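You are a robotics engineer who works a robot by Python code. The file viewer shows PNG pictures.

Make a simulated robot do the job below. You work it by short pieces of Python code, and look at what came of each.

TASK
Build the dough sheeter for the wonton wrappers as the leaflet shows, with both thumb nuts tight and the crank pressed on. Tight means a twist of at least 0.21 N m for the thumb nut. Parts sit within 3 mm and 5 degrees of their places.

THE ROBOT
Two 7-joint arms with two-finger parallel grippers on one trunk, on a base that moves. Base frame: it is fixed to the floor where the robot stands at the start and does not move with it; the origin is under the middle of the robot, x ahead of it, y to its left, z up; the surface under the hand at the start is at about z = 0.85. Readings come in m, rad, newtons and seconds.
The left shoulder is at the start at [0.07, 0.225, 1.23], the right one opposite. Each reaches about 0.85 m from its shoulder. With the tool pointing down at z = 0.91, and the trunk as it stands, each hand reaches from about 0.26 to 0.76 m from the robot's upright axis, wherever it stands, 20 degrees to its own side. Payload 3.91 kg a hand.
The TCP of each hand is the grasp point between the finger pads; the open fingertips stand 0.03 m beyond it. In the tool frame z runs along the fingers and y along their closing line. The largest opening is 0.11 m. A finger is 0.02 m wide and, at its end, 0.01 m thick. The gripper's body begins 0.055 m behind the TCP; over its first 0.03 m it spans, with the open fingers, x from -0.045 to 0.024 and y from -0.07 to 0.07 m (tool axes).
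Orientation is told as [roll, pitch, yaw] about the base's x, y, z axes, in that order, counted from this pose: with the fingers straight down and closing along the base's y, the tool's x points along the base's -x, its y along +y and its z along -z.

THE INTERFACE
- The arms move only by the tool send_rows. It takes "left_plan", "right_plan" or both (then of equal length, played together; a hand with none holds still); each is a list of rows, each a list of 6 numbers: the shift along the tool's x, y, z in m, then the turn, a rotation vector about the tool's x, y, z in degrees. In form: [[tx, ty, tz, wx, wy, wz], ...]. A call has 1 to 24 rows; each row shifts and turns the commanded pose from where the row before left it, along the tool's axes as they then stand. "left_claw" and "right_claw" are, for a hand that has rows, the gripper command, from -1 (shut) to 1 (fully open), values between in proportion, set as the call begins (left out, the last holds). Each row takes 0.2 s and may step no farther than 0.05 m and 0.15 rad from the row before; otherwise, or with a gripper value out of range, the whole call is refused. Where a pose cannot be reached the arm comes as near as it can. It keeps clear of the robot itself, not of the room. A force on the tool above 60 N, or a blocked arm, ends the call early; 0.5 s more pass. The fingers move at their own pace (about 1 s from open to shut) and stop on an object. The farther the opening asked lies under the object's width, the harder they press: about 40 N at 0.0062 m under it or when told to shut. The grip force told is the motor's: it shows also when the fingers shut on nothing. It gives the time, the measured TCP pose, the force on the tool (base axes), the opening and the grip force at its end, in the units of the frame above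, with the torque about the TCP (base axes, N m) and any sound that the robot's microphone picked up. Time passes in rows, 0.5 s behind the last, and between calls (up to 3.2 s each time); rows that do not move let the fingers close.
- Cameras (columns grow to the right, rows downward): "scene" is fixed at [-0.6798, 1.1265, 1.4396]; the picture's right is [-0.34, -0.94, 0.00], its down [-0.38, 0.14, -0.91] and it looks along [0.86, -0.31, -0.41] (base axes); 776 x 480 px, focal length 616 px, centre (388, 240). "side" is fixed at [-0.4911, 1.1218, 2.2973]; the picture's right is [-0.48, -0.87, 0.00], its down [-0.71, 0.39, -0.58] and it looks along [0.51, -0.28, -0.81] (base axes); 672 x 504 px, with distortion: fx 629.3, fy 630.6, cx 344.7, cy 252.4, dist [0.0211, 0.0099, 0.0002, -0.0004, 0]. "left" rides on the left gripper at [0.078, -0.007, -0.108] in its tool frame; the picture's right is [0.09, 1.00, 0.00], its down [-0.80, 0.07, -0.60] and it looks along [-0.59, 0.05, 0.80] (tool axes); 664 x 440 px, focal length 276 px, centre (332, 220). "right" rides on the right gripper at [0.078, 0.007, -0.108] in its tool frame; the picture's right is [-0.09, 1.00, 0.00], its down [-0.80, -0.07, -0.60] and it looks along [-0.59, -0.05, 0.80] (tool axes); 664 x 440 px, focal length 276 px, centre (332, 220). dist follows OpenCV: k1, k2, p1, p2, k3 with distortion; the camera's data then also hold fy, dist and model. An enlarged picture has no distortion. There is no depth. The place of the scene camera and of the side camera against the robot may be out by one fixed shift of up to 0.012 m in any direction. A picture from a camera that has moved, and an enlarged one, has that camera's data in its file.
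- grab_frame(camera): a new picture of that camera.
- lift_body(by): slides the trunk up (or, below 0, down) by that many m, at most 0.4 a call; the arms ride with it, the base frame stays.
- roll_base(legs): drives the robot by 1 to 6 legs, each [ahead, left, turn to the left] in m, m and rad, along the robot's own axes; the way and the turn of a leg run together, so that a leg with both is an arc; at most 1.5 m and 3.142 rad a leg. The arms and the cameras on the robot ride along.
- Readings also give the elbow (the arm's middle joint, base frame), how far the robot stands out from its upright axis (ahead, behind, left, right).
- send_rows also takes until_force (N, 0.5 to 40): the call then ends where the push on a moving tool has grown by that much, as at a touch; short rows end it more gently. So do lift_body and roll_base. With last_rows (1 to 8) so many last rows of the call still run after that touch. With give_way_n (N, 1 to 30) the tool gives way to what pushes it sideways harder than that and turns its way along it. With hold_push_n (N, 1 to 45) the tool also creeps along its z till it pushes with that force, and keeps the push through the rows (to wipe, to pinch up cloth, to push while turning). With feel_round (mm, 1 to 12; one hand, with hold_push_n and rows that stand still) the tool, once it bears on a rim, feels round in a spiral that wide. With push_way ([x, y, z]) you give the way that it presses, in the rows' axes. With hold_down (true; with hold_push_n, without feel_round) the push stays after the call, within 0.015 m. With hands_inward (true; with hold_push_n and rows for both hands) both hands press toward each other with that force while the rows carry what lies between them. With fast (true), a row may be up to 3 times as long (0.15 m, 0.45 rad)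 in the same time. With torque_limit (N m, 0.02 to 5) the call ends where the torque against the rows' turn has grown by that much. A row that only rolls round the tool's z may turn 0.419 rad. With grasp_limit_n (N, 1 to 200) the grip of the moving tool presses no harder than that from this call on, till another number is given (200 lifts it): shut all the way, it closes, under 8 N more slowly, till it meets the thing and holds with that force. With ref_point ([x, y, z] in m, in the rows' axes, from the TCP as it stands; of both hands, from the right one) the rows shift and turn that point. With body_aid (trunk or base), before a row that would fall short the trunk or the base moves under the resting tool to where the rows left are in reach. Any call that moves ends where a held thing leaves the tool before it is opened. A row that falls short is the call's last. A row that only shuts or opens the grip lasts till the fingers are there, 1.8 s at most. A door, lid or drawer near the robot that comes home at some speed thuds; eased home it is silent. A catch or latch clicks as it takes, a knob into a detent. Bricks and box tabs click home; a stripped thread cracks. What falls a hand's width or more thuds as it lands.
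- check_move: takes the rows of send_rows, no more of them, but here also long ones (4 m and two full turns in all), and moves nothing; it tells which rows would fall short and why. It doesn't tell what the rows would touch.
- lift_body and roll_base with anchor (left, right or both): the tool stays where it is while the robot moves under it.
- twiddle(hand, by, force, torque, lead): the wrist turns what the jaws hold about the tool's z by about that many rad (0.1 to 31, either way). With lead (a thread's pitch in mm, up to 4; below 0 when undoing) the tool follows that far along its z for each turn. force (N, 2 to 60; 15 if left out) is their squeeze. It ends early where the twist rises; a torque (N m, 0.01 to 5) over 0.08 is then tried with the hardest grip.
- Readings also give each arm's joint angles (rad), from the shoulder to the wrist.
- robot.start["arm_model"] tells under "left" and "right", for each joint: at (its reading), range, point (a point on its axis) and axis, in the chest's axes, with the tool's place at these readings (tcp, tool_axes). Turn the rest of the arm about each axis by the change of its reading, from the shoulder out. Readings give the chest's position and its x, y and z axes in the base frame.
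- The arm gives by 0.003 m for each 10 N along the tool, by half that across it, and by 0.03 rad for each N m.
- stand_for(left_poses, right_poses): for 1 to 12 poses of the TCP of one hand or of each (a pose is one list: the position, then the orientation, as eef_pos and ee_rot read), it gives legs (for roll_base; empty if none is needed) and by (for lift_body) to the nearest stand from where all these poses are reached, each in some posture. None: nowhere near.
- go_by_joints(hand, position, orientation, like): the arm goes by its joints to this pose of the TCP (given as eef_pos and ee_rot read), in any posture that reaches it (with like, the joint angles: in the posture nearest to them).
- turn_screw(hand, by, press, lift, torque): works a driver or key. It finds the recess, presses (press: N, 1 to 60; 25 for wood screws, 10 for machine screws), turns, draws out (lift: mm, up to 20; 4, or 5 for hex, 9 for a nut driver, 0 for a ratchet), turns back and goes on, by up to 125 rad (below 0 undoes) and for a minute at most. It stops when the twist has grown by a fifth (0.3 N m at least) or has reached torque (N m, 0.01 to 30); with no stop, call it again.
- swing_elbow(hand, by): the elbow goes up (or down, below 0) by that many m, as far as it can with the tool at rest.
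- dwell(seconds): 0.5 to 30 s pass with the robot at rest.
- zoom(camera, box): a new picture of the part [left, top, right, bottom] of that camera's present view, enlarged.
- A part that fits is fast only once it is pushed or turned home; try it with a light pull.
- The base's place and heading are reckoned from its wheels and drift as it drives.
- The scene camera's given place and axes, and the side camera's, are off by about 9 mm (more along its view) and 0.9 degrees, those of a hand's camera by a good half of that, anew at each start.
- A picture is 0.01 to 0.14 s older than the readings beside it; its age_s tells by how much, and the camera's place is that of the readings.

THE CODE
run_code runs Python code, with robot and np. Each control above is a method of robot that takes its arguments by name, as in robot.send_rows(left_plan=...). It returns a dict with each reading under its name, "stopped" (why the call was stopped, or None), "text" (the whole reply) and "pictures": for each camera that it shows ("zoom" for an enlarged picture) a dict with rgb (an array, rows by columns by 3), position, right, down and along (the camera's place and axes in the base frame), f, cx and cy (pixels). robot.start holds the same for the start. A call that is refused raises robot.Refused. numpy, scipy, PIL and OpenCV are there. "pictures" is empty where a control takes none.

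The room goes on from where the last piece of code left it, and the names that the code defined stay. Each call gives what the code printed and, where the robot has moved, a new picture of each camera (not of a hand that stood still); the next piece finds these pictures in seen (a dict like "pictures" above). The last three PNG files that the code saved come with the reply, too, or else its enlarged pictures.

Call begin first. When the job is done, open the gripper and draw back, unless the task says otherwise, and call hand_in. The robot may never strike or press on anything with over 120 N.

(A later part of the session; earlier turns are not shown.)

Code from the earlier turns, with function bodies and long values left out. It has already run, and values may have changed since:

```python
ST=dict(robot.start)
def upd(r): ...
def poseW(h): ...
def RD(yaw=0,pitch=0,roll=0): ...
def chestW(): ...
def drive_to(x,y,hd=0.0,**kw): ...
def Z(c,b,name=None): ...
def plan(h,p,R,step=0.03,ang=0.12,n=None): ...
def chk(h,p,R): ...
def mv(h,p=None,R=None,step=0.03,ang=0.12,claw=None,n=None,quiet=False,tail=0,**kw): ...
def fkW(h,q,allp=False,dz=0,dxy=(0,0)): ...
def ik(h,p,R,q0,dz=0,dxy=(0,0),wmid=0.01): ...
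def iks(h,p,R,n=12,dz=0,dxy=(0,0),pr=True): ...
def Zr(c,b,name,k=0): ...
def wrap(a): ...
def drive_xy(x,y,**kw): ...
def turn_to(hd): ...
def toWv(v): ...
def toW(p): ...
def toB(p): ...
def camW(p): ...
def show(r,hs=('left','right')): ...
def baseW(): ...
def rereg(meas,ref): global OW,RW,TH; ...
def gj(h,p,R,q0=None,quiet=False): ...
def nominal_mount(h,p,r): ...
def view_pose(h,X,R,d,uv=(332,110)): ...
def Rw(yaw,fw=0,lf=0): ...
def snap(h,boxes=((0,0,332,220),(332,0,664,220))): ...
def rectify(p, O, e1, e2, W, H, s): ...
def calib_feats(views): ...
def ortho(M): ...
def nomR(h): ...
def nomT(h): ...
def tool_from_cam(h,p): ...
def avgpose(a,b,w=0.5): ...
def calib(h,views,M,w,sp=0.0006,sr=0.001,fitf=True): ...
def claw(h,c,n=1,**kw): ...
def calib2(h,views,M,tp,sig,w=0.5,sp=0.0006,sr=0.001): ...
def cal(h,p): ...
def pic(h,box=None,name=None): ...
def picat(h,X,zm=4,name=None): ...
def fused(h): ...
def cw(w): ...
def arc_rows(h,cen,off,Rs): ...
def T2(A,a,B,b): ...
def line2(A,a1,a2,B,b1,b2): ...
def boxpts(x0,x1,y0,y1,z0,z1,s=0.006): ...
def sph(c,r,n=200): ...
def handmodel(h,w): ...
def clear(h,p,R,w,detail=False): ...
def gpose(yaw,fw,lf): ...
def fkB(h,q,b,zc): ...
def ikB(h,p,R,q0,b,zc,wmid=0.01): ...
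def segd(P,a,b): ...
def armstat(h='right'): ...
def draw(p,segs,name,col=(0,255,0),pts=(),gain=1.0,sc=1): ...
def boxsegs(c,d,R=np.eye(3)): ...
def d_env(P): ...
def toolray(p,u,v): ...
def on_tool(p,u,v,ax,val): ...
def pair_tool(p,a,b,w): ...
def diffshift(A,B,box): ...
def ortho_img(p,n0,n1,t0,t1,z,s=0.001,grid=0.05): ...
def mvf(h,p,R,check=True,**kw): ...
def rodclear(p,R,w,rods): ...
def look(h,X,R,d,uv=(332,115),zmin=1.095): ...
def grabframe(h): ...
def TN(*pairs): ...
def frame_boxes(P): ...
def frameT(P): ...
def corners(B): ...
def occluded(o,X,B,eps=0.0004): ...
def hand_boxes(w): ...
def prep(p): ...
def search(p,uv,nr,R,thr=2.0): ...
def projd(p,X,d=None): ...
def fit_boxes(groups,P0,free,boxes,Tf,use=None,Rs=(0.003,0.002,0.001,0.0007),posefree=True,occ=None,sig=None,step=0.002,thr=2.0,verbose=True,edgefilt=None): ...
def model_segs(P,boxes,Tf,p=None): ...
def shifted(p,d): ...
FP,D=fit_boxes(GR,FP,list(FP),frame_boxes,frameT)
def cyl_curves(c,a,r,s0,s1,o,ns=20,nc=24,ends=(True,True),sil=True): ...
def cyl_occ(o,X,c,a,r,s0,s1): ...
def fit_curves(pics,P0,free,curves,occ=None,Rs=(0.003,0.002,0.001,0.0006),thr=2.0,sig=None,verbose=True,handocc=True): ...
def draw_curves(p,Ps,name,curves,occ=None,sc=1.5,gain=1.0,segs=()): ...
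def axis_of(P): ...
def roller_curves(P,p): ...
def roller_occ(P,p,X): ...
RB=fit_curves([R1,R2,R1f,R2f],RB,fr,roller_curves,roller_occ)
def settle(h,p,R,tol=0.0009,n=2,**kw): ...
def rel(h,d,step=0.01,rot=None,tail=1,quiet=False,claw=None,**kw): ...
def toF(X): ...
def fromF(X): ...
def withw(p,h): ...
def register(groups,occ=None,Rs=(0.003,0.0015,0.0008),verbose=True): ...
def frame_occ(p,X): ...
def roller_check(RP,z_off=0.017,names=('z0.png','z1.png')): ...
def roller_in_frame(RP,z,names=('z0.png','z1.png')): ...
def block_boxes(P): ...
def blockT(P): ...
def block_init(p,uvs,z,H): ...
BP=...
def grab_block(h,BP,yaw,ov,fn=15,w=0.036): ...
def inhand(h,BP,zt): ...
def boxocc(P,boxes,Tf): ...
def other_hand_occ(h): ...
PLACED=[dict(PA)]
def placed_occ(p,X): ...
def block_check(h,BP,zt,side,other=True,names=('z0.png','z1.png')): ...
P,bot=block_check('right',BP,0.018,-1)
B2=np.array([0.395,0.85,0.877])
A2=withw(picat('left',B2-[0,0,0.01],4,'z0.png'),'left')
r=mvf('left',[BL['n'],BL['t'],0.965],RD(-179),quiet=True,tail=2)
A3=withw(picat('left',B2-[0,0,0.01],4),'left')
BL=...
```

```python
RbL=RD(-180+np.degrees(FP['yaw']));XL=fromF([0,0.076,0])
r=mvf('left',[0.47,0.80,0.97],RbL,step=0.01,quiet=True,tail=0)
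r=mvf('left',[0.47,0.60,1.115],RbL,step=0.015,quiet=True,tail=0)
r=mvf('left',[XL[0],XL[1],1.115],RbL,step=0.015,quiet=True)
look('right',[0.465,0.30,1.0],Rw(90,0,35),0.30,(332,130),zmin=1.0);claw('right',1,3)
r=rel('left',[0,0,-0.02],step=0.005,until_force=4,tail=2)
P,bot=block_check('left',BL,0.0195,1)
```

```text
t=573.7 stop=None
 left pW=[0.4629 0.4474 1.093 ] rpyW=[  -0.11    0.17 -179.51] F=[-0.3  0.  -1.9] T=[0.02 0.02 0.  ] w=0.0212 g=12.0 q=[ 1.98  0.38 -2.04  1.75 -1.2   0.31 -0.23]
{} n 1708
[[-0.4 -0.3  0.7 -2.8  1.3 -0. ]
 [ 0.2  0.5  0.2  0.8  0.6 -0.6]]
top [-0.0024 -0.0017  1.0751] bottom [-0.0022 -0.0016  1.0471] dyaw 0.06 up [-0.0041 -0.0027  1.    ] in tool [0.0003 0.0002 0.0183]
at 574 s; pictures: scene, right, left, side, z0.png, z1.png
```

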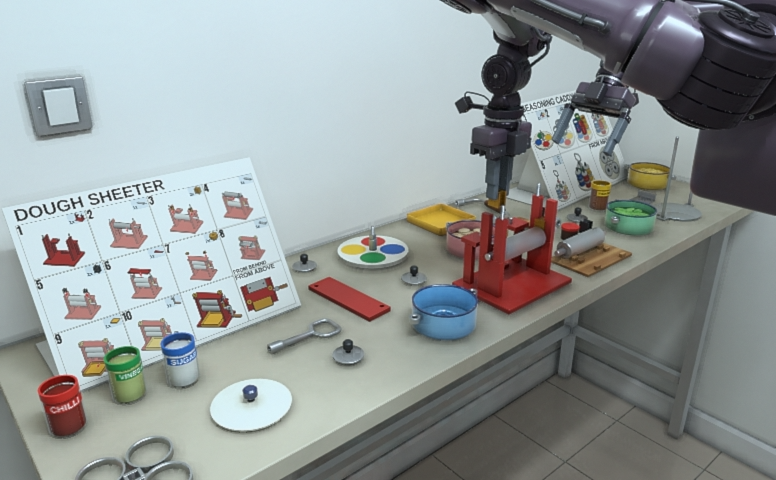

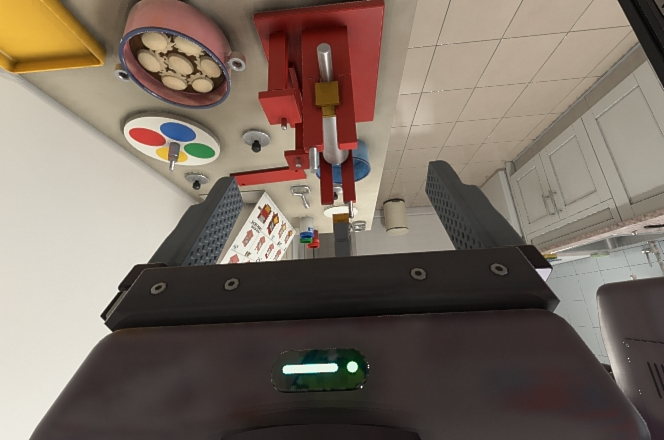

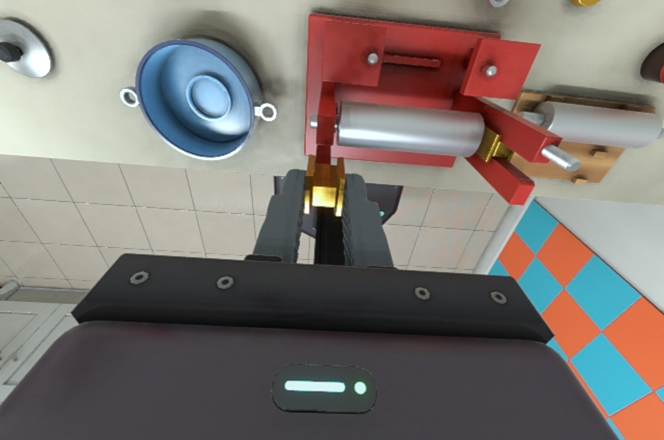

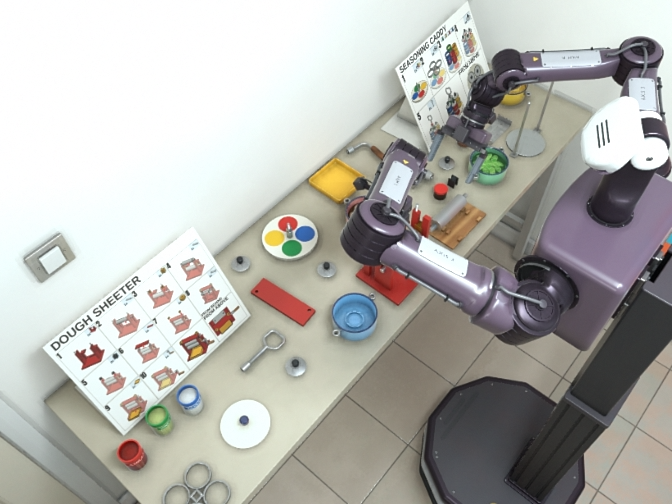

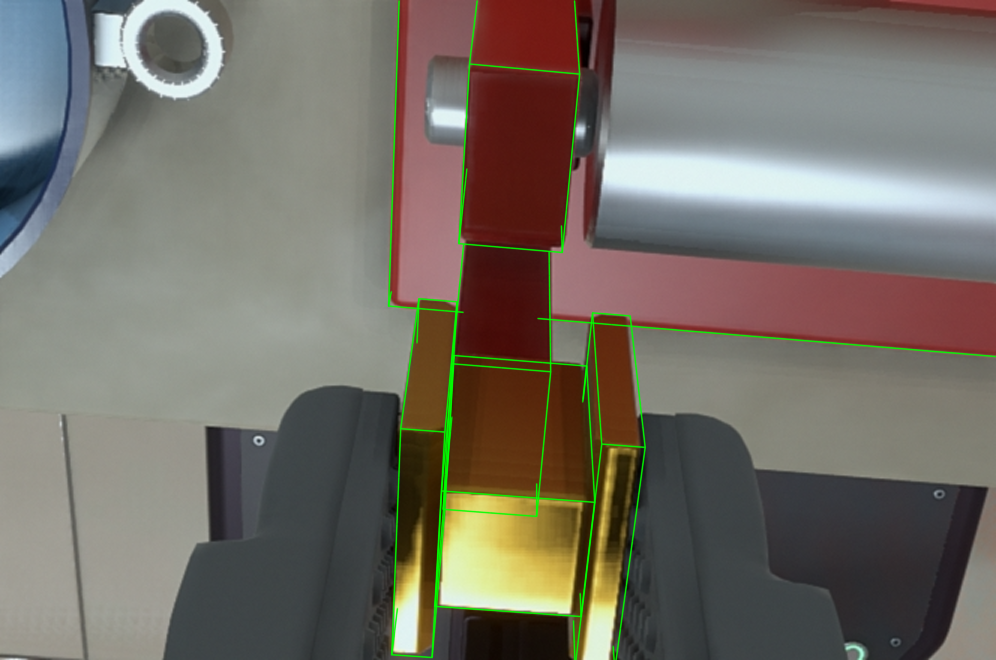

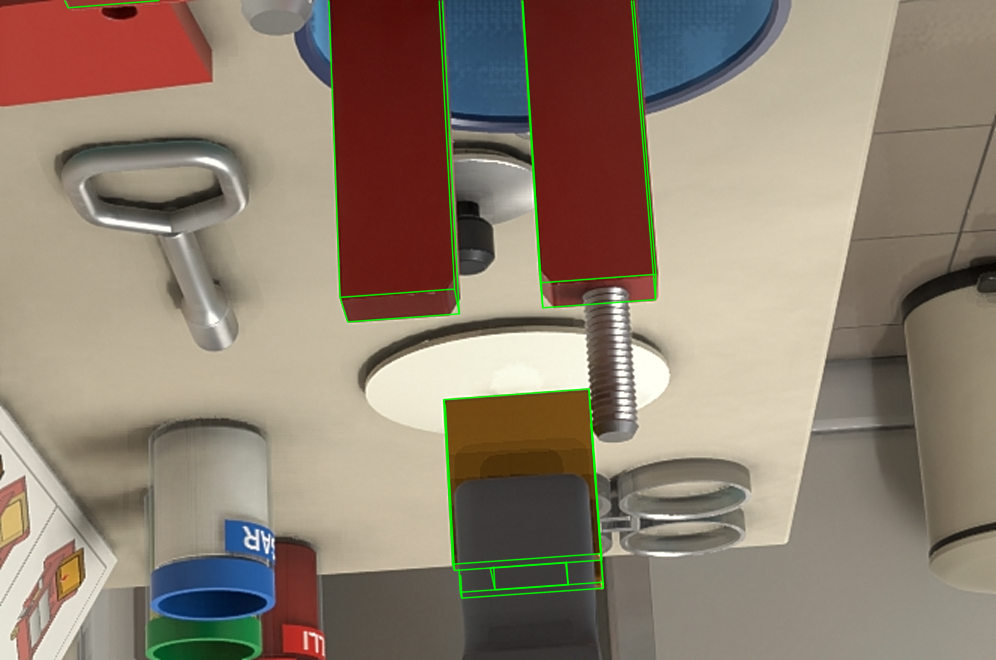

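```python
def insert_block(h,BP,zt,side,seat,bot):
    r=rel(h,[-bot[0],-bot[1],0],quiet=True)
    r=rel(h,[0,0,1.028-bot[2]],step=0.004,until_force=4,tail=2,quiet=True)
    if r['stopped']: show(r,(h,));return None
    for i in range(3):
        P,bot=block_check(h,BP,zt,side,names=())
        if max(abs(bot[0]),abs(bot[1]))<0.00045: break
        dy=-np.degrees(wrap(2*(P['yaw']-FP['yaw']))/2)
        rel(h,[-bot[0],-bot[1],0],rot=[0,0,dy*0.7],quiet=True,tail=2)
    r=rel(h,[0,0,-0.02],step=0.002,until_force=3.5,tail=2)
    if r['stopped']: return None
    d=bot[2]-0.02-seat
    if d>0.008: r=rel(h,[0,0,-(d-0.006)],step=0.003,until_force=4,tail=2);d=0.006
    if not r['stopped']: r=rel(h,[0,0,-(d+0.003)],step=0.001,until_force=3.5,tail=2)
    P,bot=block_check(h,BP,zt,side);return P
P=insert_block('left',BL,0.0185,1,0.952,bot)
```

```text
{} n 1531
[[ 0.   0.   0.3 -2.3  1.   0.1]
 [ 0.2  0.4  0.2  0.8  0.6 -0.6]]
top [ 0.0004 -0.0005  1.0566] bottom [ 0.0006 -0.0004  1.0286] dyaw 0.08 up [-0.0092 -0.0037  1.    ] in tool [0.0001 0.0002 0.0187]
{} n 1509
[[ 0.   0.   0.3 -2.3  0.9  0.2]
 [ 0.2  0.5  0.2  0.8  0.5 -0.6]]
top [ 0.0005 -0.0006  1.0569] bottom [ 0.0007 -0.0004  1.0289] dyaw 0.08 up [-0.0077 -0.0059  1.    ] in tool [0.0002 0.0003 0.0186]
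{} n 1525
[[-0.9 -0.1  0.9 -2.8  1.5  0.6]
 [ 0.2  0.4  0.2  0.8  0.6 -0.6]]
top [ 0.0005 -0.0002  1.0558] bottom [ 0.0005 -0.0001  1.0278] dyaw -0.06 up [-0.0021 -0.0028  1.    ] in tool [0.0003 0.0002 0.0182]
t=580.0 stop=stopped in row 7 (left hand): the force on the tool changed by as much as was asked; the commanded pose now lies on the row's line, as far along as the tool got
 left pW=[0.4646 0.4498 1.0629] rpyW=[   0.      0.17 -179.51] F=[ 0.  -0.1 -1.5] T=[-0.04 -0.03  0.02] w=0.0212 g=11.6 q=[ 1.93  0.37 -2.08  1.74 -1.14  0.26 -0.23]
 >stopped in row 7 (left hand): the force on the tool changed by as much as was asked; the commanded pose now lies on the row's line, as far along as the tool got
at 580 s; pictures: scene, left, side, 935_zoom.png, 936_zoom.png, 937_zoom.png
```

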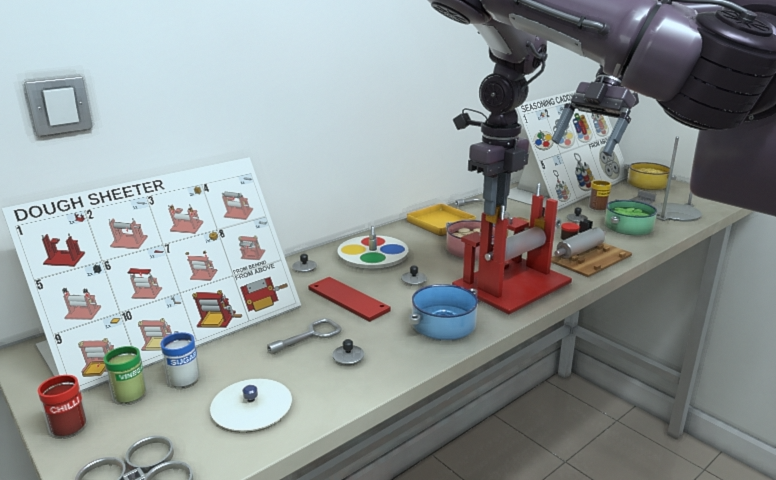

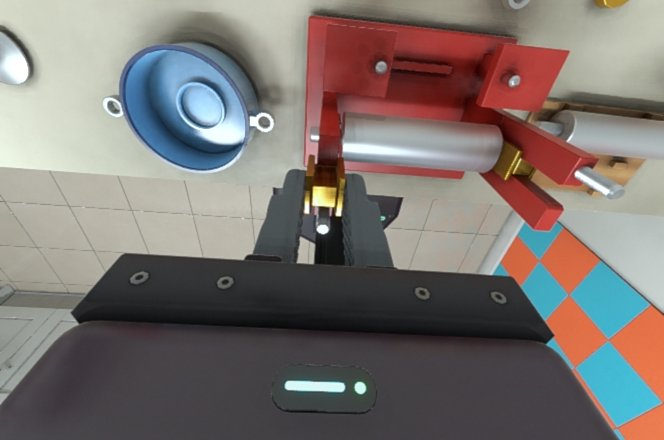

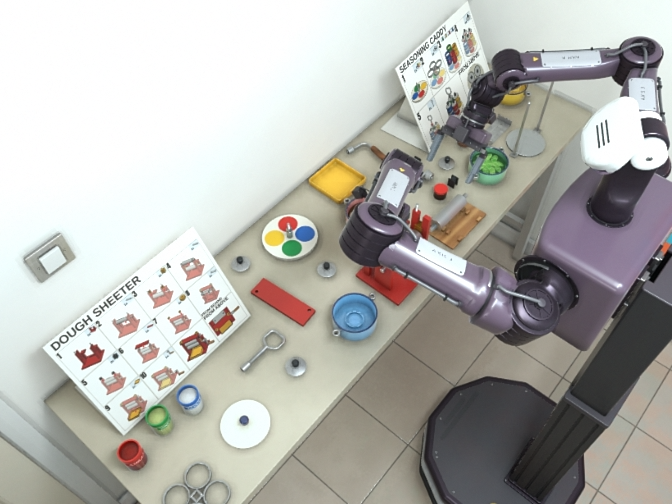

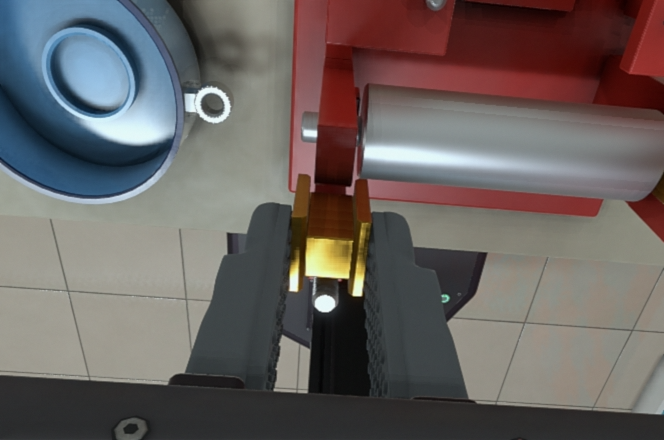

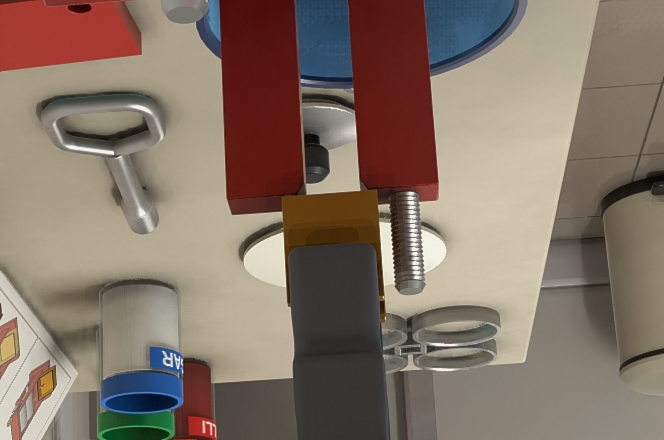

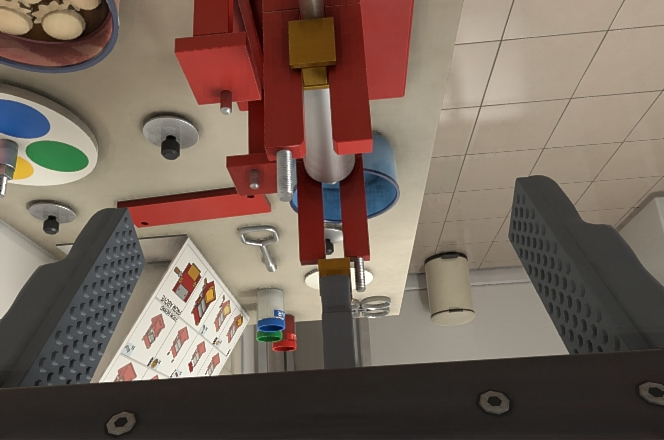

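```python
P,bot=block_check('left',BL,0.0185,1)
```

```text
{} n 1496
[[-0.9 -0.4  0.6 -2.1  1.2 -0.1]
 [ 0.1  0.5  0.2  0.8  0.7 -0.8]]
top [-0.0007  0.0002  1.045 ] bottom [-0.0007  0.0002  1.017 ] dyaw -0.04 up [ 0.003  -0.0002  1.    ] in tool [0.0004 0.0001 0.0179]
at 580 s; pictures: z0.png, z1.png
```

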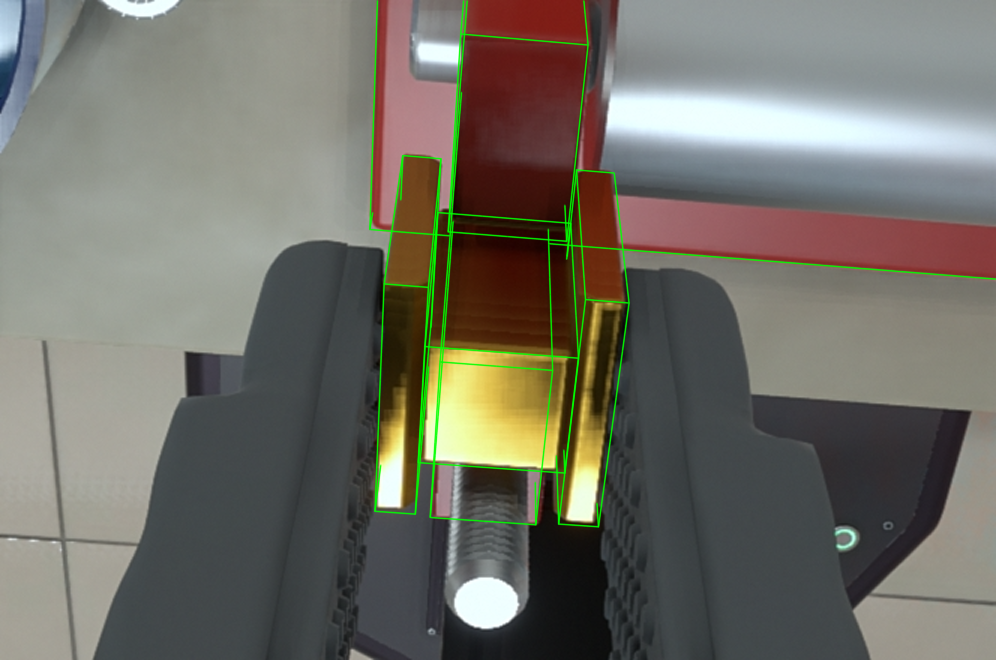

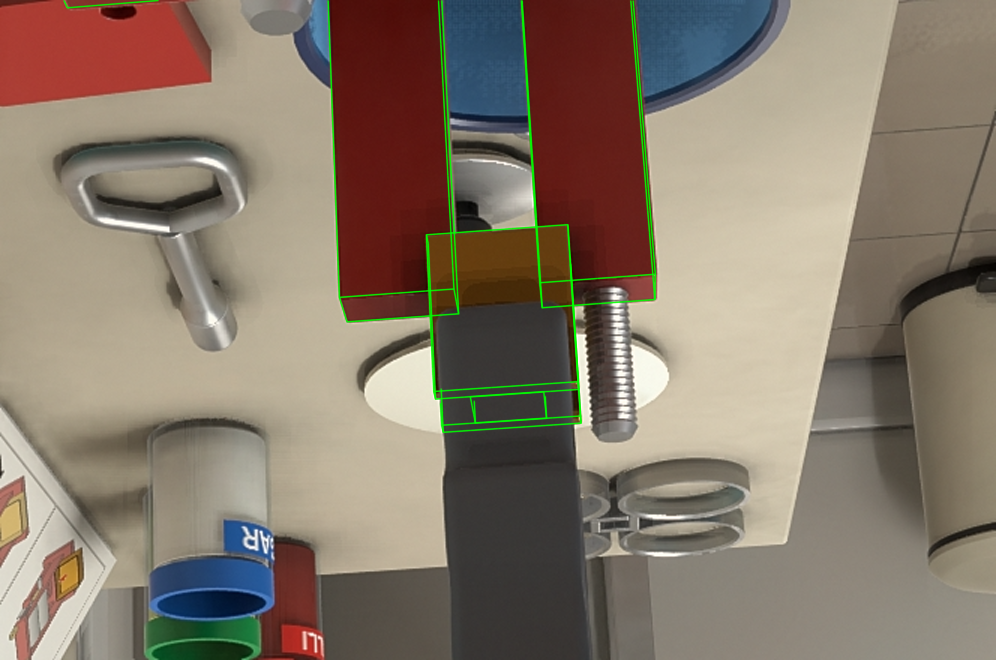

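```python
r=rel('left',[0.0008,0,-0.004],step=0.002,until_force=5,tail=1)
if not r['stopped']: r=rel('left',[0,0,-0.054],step=0.003,until_force=5,tail=2)
if not r['stopped']: r=rel('left',[0,0,-0.010],step=0.001,until_force=3.5,tail=2)
P,bot=block_check('left',BL,0.0185,1)
```

```text
t=581.0 stop=None
 left pW=[0.466  0.4501 1.0595] rpyW=[   0.17    0.23 -179.57] F=[-0.3 -2.3  0.6] T=[-0.08  0.   -0.02] w=0.0212 g=11.6 q=[ 1.92  0.37 -2.09  1.74 -1.14  0.26 -0.23]
t=585.2 stop=None
 left pW=[0.4648 0.4498 1.0065] rpyW=[  -0.17    0.4  -179.57] F=[-0.2 -2.3 -0.5] T=[-0.13  0.02  0.01] w=0.0212 g=11.3 q=[ 1.82  0.34 -2.13  1.68 -1.07  0.17 -0.25]
t=587.7 stop=stopped in row 10 (left hand): the force on the tool changed by as much as was asked; the commanded pose now lies on the row's line, as far along as the tool got
 left pW=[0.4652 0.45   0.9983] rpyW=[  -0.06    0.34 -179.62] F=[ 1.8 -3.8 -2.1] T=[-0.05 -0.04  0.03] w=0.0212 g=11.2 q=[ 1.8   0.34 -2.14  1.67 -1.06  0.16 -0.25]
 >stopped in row 10 (left hand): the force on the tool changed by as much as was asked; the commanded pose now lies on the row's line, as far along as the tool got
{} n 1664
[[-0.2 -0.8 -0.6 -1.3 -0.4  1.2]
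 [ 0.1  0.5  0.2  1.1  0.9 -1.2]]
top [0.0001 0.0001 0.98  ] bottom [0.0001 0.0001 0.952 ] dyaw -0.25 up [-0.0002 -0.0002  1.    ] in tool [0.0001 0.0002 0.0184]
at 588 s; pictures: scene, left, side, z0.png, z1.png
```

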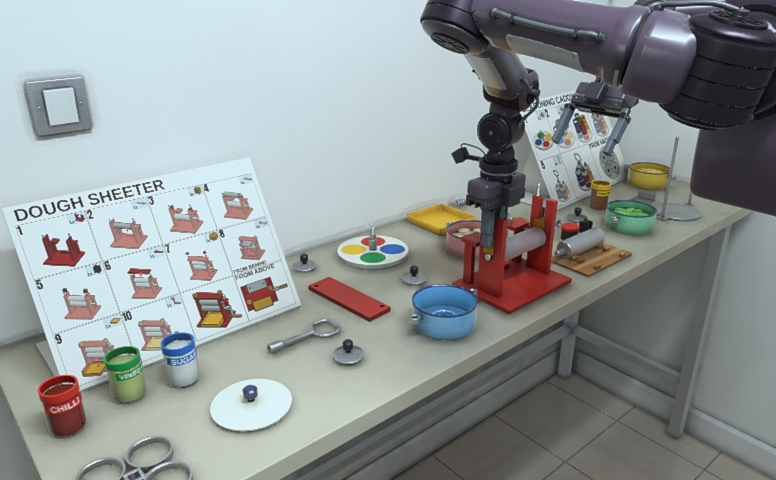

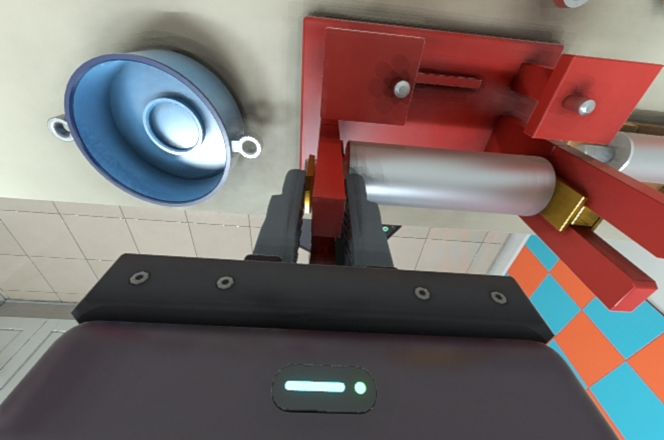

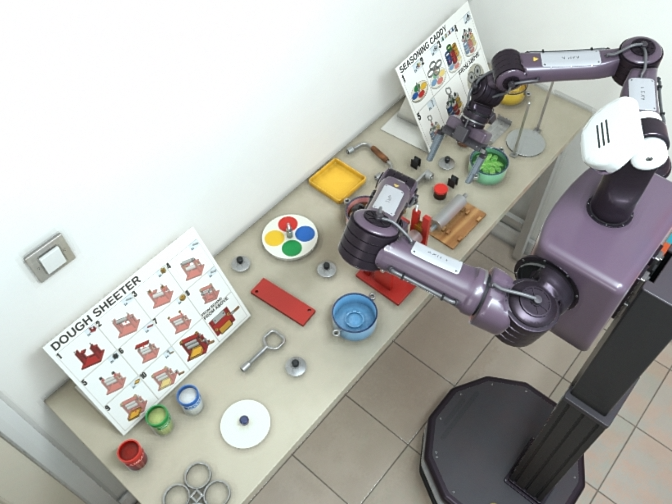

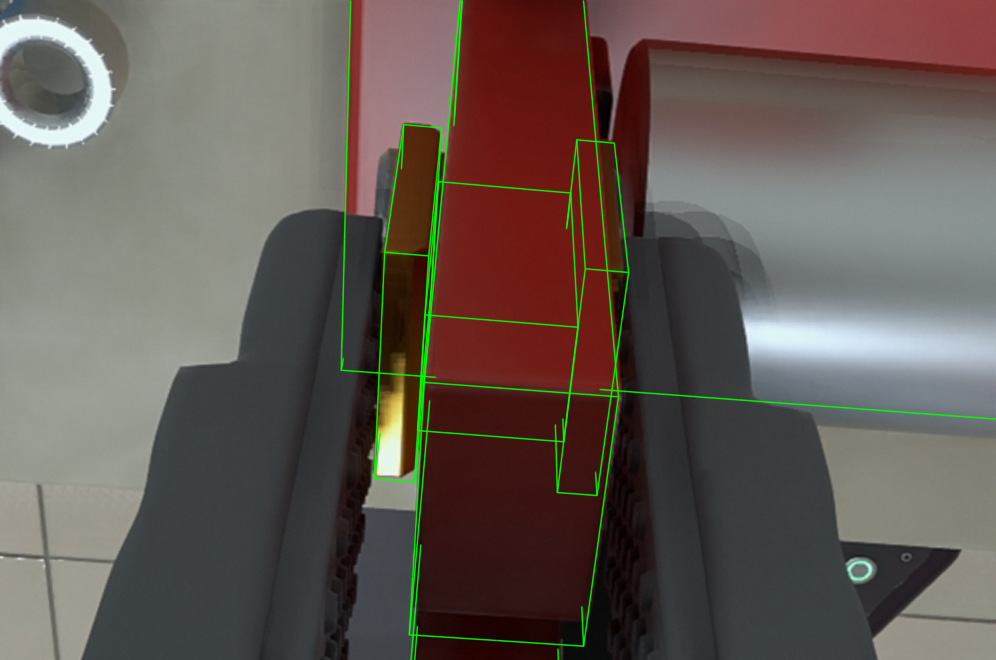

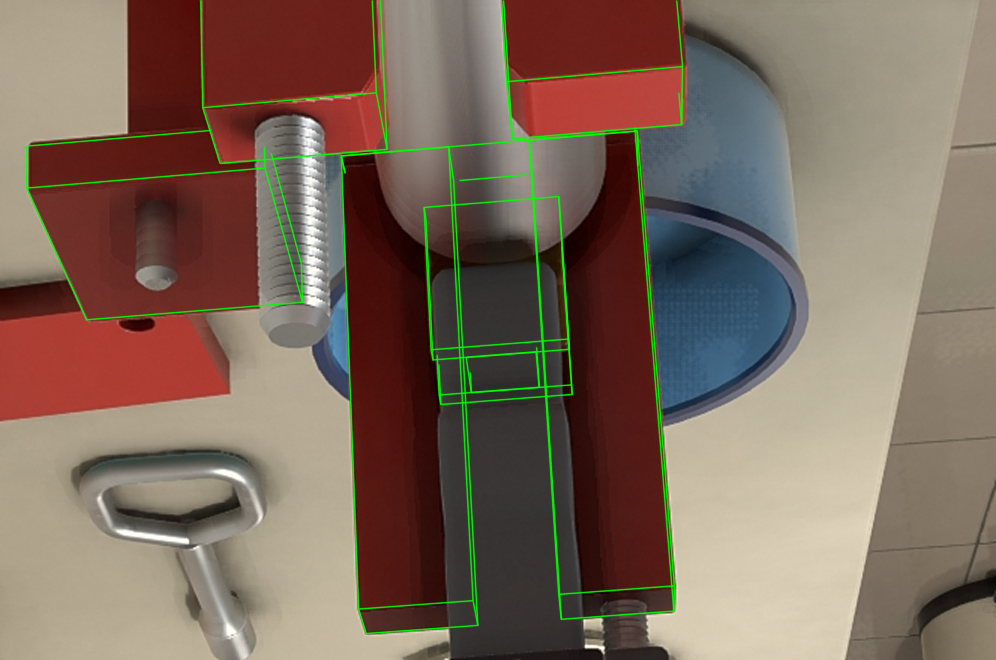

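```python
PLACED.append(dict(P))
r=claw('left',cw(0.034),3)
r=rel('left',[0,0,0.11],step=0.008,until_force=6,quiet=True)
r=mvf('left',[0.46,0.56,1.14],RD(-120),quiet=True,tail=0,claw=1)
look('left',[0.465,0.45,1.0],Rw(-90,0,-35),0.30,(332,130),zmin=1.0)
Rr=RD(90+np.degrees(RB['yaw']));pr=np.array([RB['n'],RB['t'],RB['z']+0.018])
r=mvf('right',[pr[0],pr[1],1.05],Rr,quiet=True,tail=0,claw=cw(0.048))
r=mvf('right',pr+[0,0,0.045],Rr,quiet=True,tail=3)
q=pic('right',[166,20,498,240]);q['w']=0.048
RB2=fit_curves([q],RB,['n','t','yaw'],roller_curves,roller_occ);draw_curves(q,[RB2],'z0.png',roller_curves,roller_occ)
d=np.array([RB2['n'],RB2['t'],RB2['z']+0.018])-q['tp'];print(d)
```

```text
{'n': 0.472, 't': 0.1374, 'yaw': -0.009} n 94 med err mm 0.14
[ 0.0001  0.0008 -0.0421]
at 603 s; pictures: scene, right, left, side, z0.png
```

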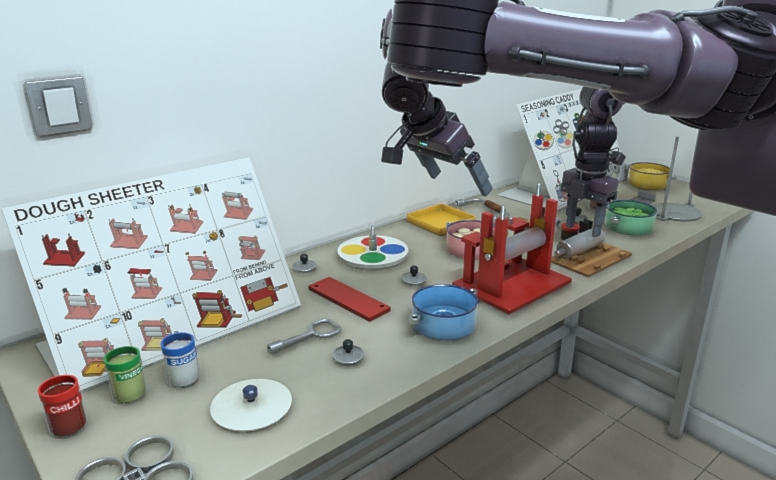

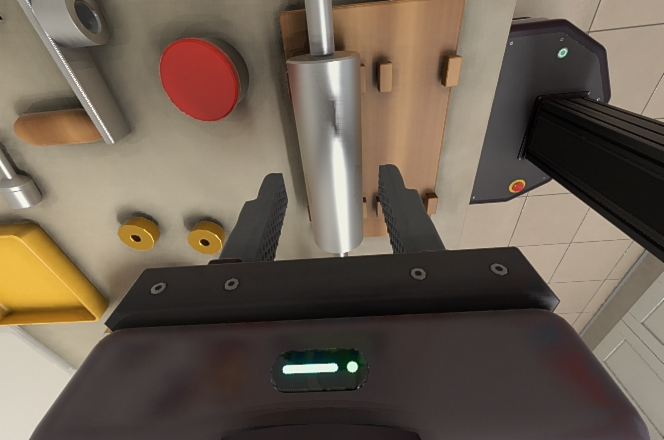

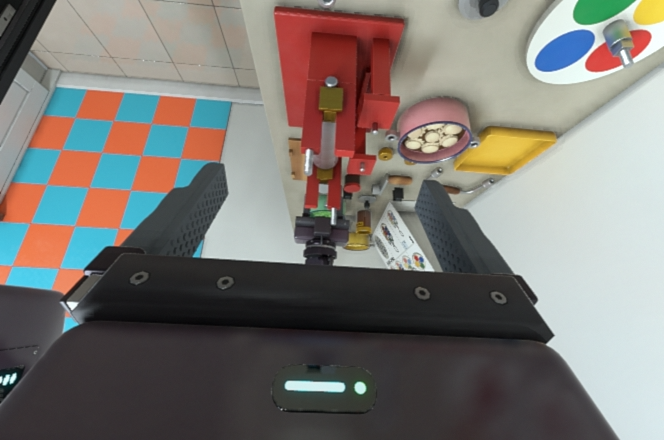

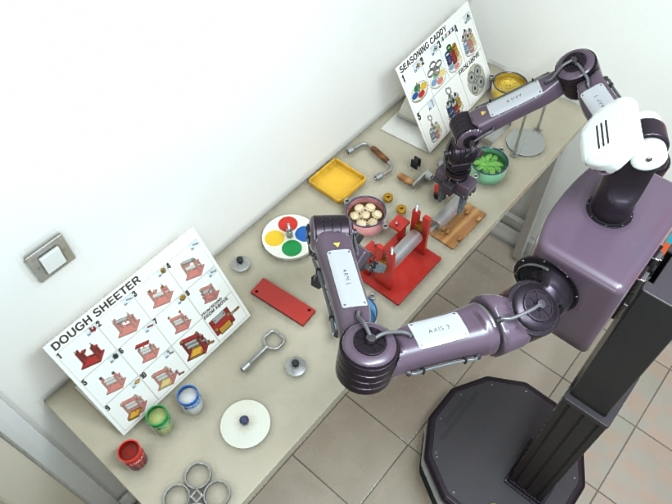

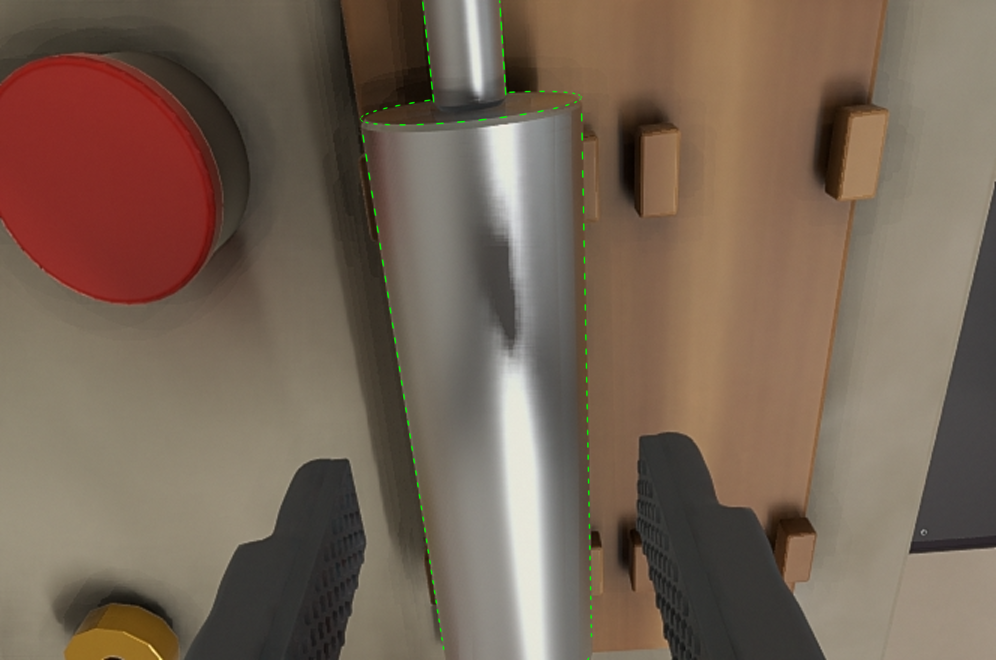

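```python
r=robot.dwell(seconds=0.5); upd(r); show(r,['left','right'])
print(RB)
print(poseW('right'))
import inspect
pic('right',[0,0,664,440],'a.png')
```

```text
t=603.4 stop=None
 left pW=[0.463  0.564  1.1355] rpyW=[  0.11 -34.78 -90.41] F=[-0.6 -0.5  0. ] T=[-0.01  0.03 -0.01] w=0.1101 g=0.0 q=[ 1.95  1.12 -1.99  1.87 -0.98  0.56  0.88]
 right pW=[0.4718 0.137  0.936 ] rpyW=[-0.06  0.06 89.61] F=[ 1.1 -0.2  0.7] T=[-0.01  0.02  0.01] w=0.0506 g=0.0 q=[ 1.64  0.73 -2.16  1.64 -1.02  0.01  0.92]
{'n': np.float64(0.47238554818725764), 't': np.float64(0.13694269547639606), 'z': np.float64(0.8775356706569455), 'yaw': np.float64(-0.008847969658494895), 'el': 0.0, 'r': np.float64(0.020070793137404962), 'hl': np.float64(0.06364030263339372), 'rs': np.float64(0.006545752948018516), 'e0': np.float64(0.08875157669934558), 'e1': np.float64(0.08969515573320572)}
(array([0.4718, 0.137 , 0.936 ]), array([[-0.0068, -1.    ,  0.001 ],
       [-1.    ,  0.0068, -0.001 ],
       [ 0.001 , -0.001 , -1.    ]]))
at 603 s; pictures: scene, right, side, a.png
```

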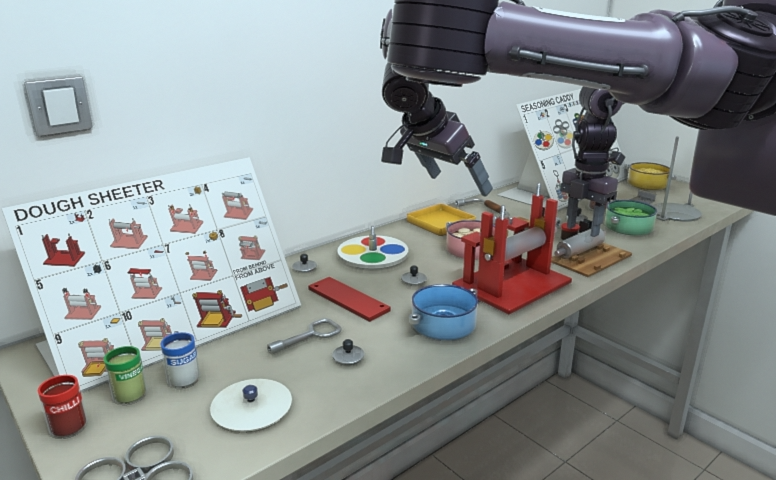

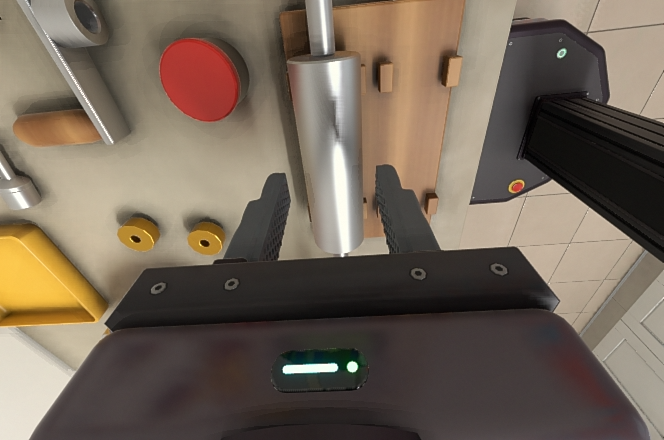

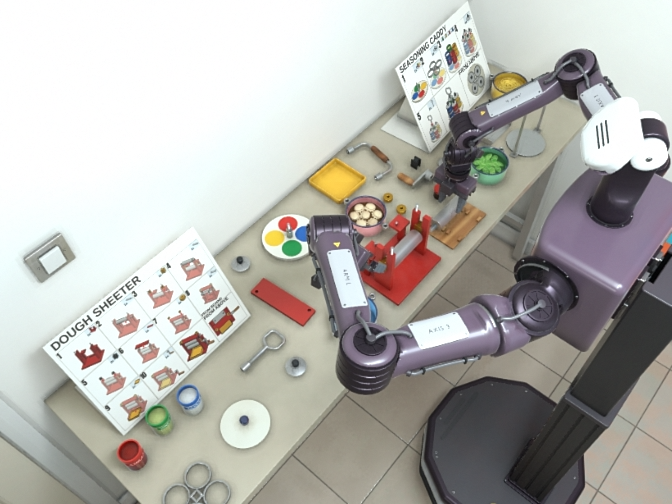

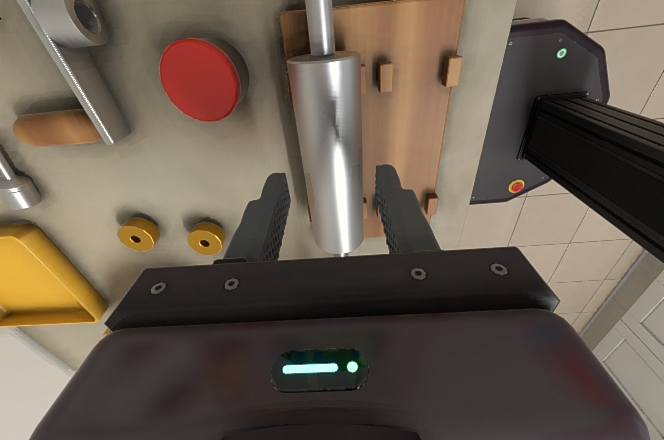

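```python
print(fused('right')[0])
r=rel('right',[0.0001,0.0008,-0.0421],step=0.005,until_force=6)
if not r['stopped']:
    r=claw('right',-1,6,grasp_limit_n=40);show(r,('right',))
    r=rel('right',[0,0,0.02],step=0.005,tail=3)
    pic('right',None,'a.png')
```

```text
[0.4716 0.1367 0.9371]
t=606.8 stop=None
 right pW=[0.4728 0.1363 0.8967] rpyW=[-0.17  0.06 89.61] F=[0.  0.1 0. ] T=[ 0.03  0.01 -0.01] w=0.0483 g=0.1 q=[ 1.55  0.69 -2.17  1.55 -0.95 -0.01  0.88]
t=608.3 stop=None
 right pW=[0.4731 0.1358 0.8964] rpyW=[ 0.    0.06 89.61] F=[-0.8  0.2  0. ] T=[-0.08 -0.02  0.02] w=0.0395 g=39.3 q=[ 1.59  0.67 -2.22  1.56 -0.93  0.01  0.9 ]
t=609.8 stop=None
 right pW=[0.4742 0.1375 0.9146] rpyW=[ 0.    0.11 89.61] F=[ 0.1 -0.2 -6.4] T=[-0.03  0.   -0.01] w=0.0395 g=39.8 q=[ 1.62  0.69 -2.2   1.6  -0.97  0.02  0.92]
at 610 s; pictures: scene, right, side, a.png
```

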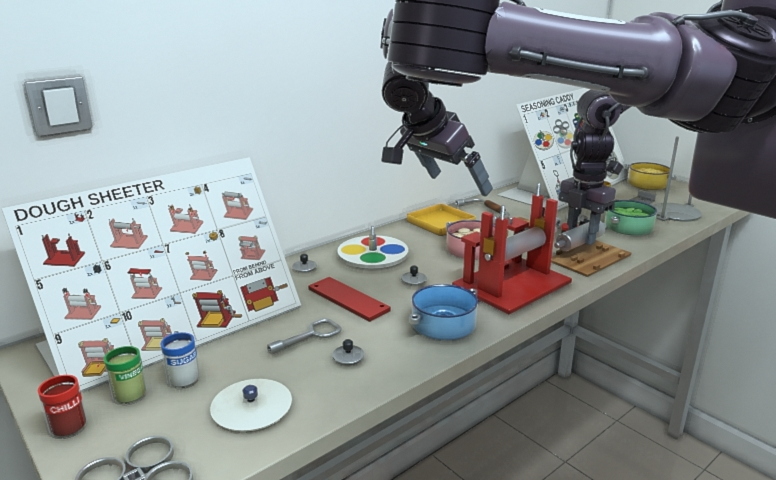

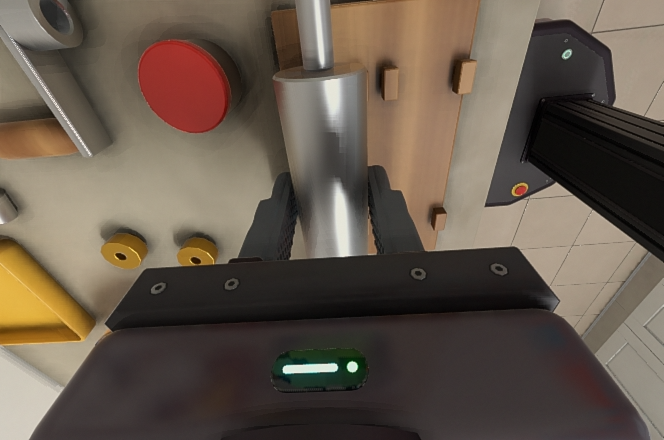

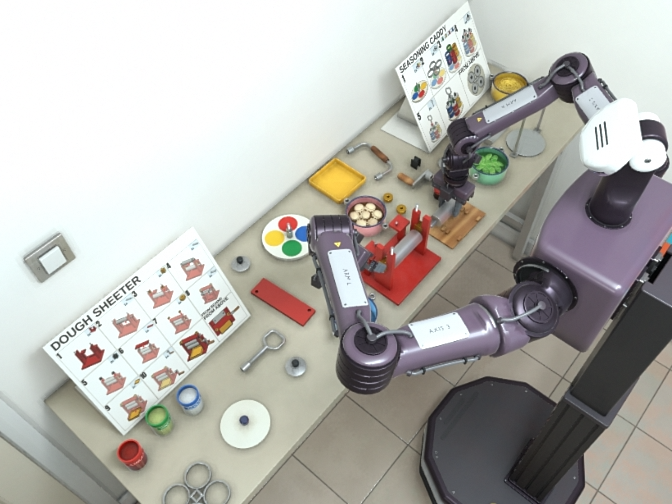

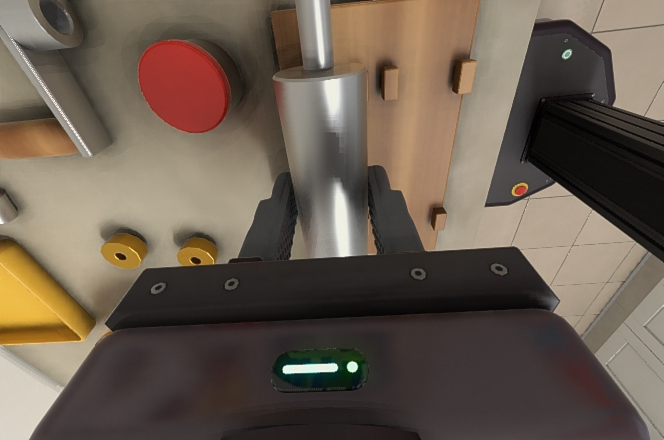

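```python
Rr=RD(90+np.degrees(FP['yaw']))
mvf('right',[0.472,0.137,1.105],Rr,step=0.025,quiet=True)
mvf('right',[FP['n'],FP['t'],1.105],Rr,step=0.025)
r=rel('right',[0,0,-(1.105-1.056)],step=0.006,until_force=5,tail=3)
P=roller_check(RB,z_off=0.018)
```

```text
t=614.7 stop=None
 right pW=[0.4652 0.3738 1.1064] rpyW=[-0.06  0.   90.58] F=[ 0.3 -0.1 -6. ] T=[-0.01  0.05 -0.04] w=0.0395 g=39.6 q=[ 1.93  0.16 -1.95  1.58 -1.25  0.35  1.41]
  fused [0.4648 0.374  1.1068] err mm [-0.9  0.3  1.8] deg [-0.04 -0.07  0.17]
t=617.8 stop=None
 right pW=[0.4694 0.3735 1.0539] rpyW=[ 0.06  0.17 90.18] F=[ 1.   0.3 -6.3] T=[-0.01  0.03  0.01] w=0.0395 g=39.4 q=[ 1.84  0.13 -2.01  1.54 -1.18  0.27  1.41]
{} n 1669
[[-0.5  0.2  0.3  0.3  0.3  0.1]
 [ 0.4  0.2  1.6 -0.7  0.8  0.3]]
{'n': 0.469, 't': 0.3756, 'z': 1.0375, 'yaw': 0.0026, 'el': 0.0064} n 310 med err mm 0.07
centre F [0.0033 0.0019 1.0375] at R post [ 0.003  -0.0741  1.037 ] at L post [0.0037 0.0779 1.038 ] in tool [-0.0016 -0.0002  0.0174]
at 618 s; pictures: scene, right, side, z0.png, z1.png
```

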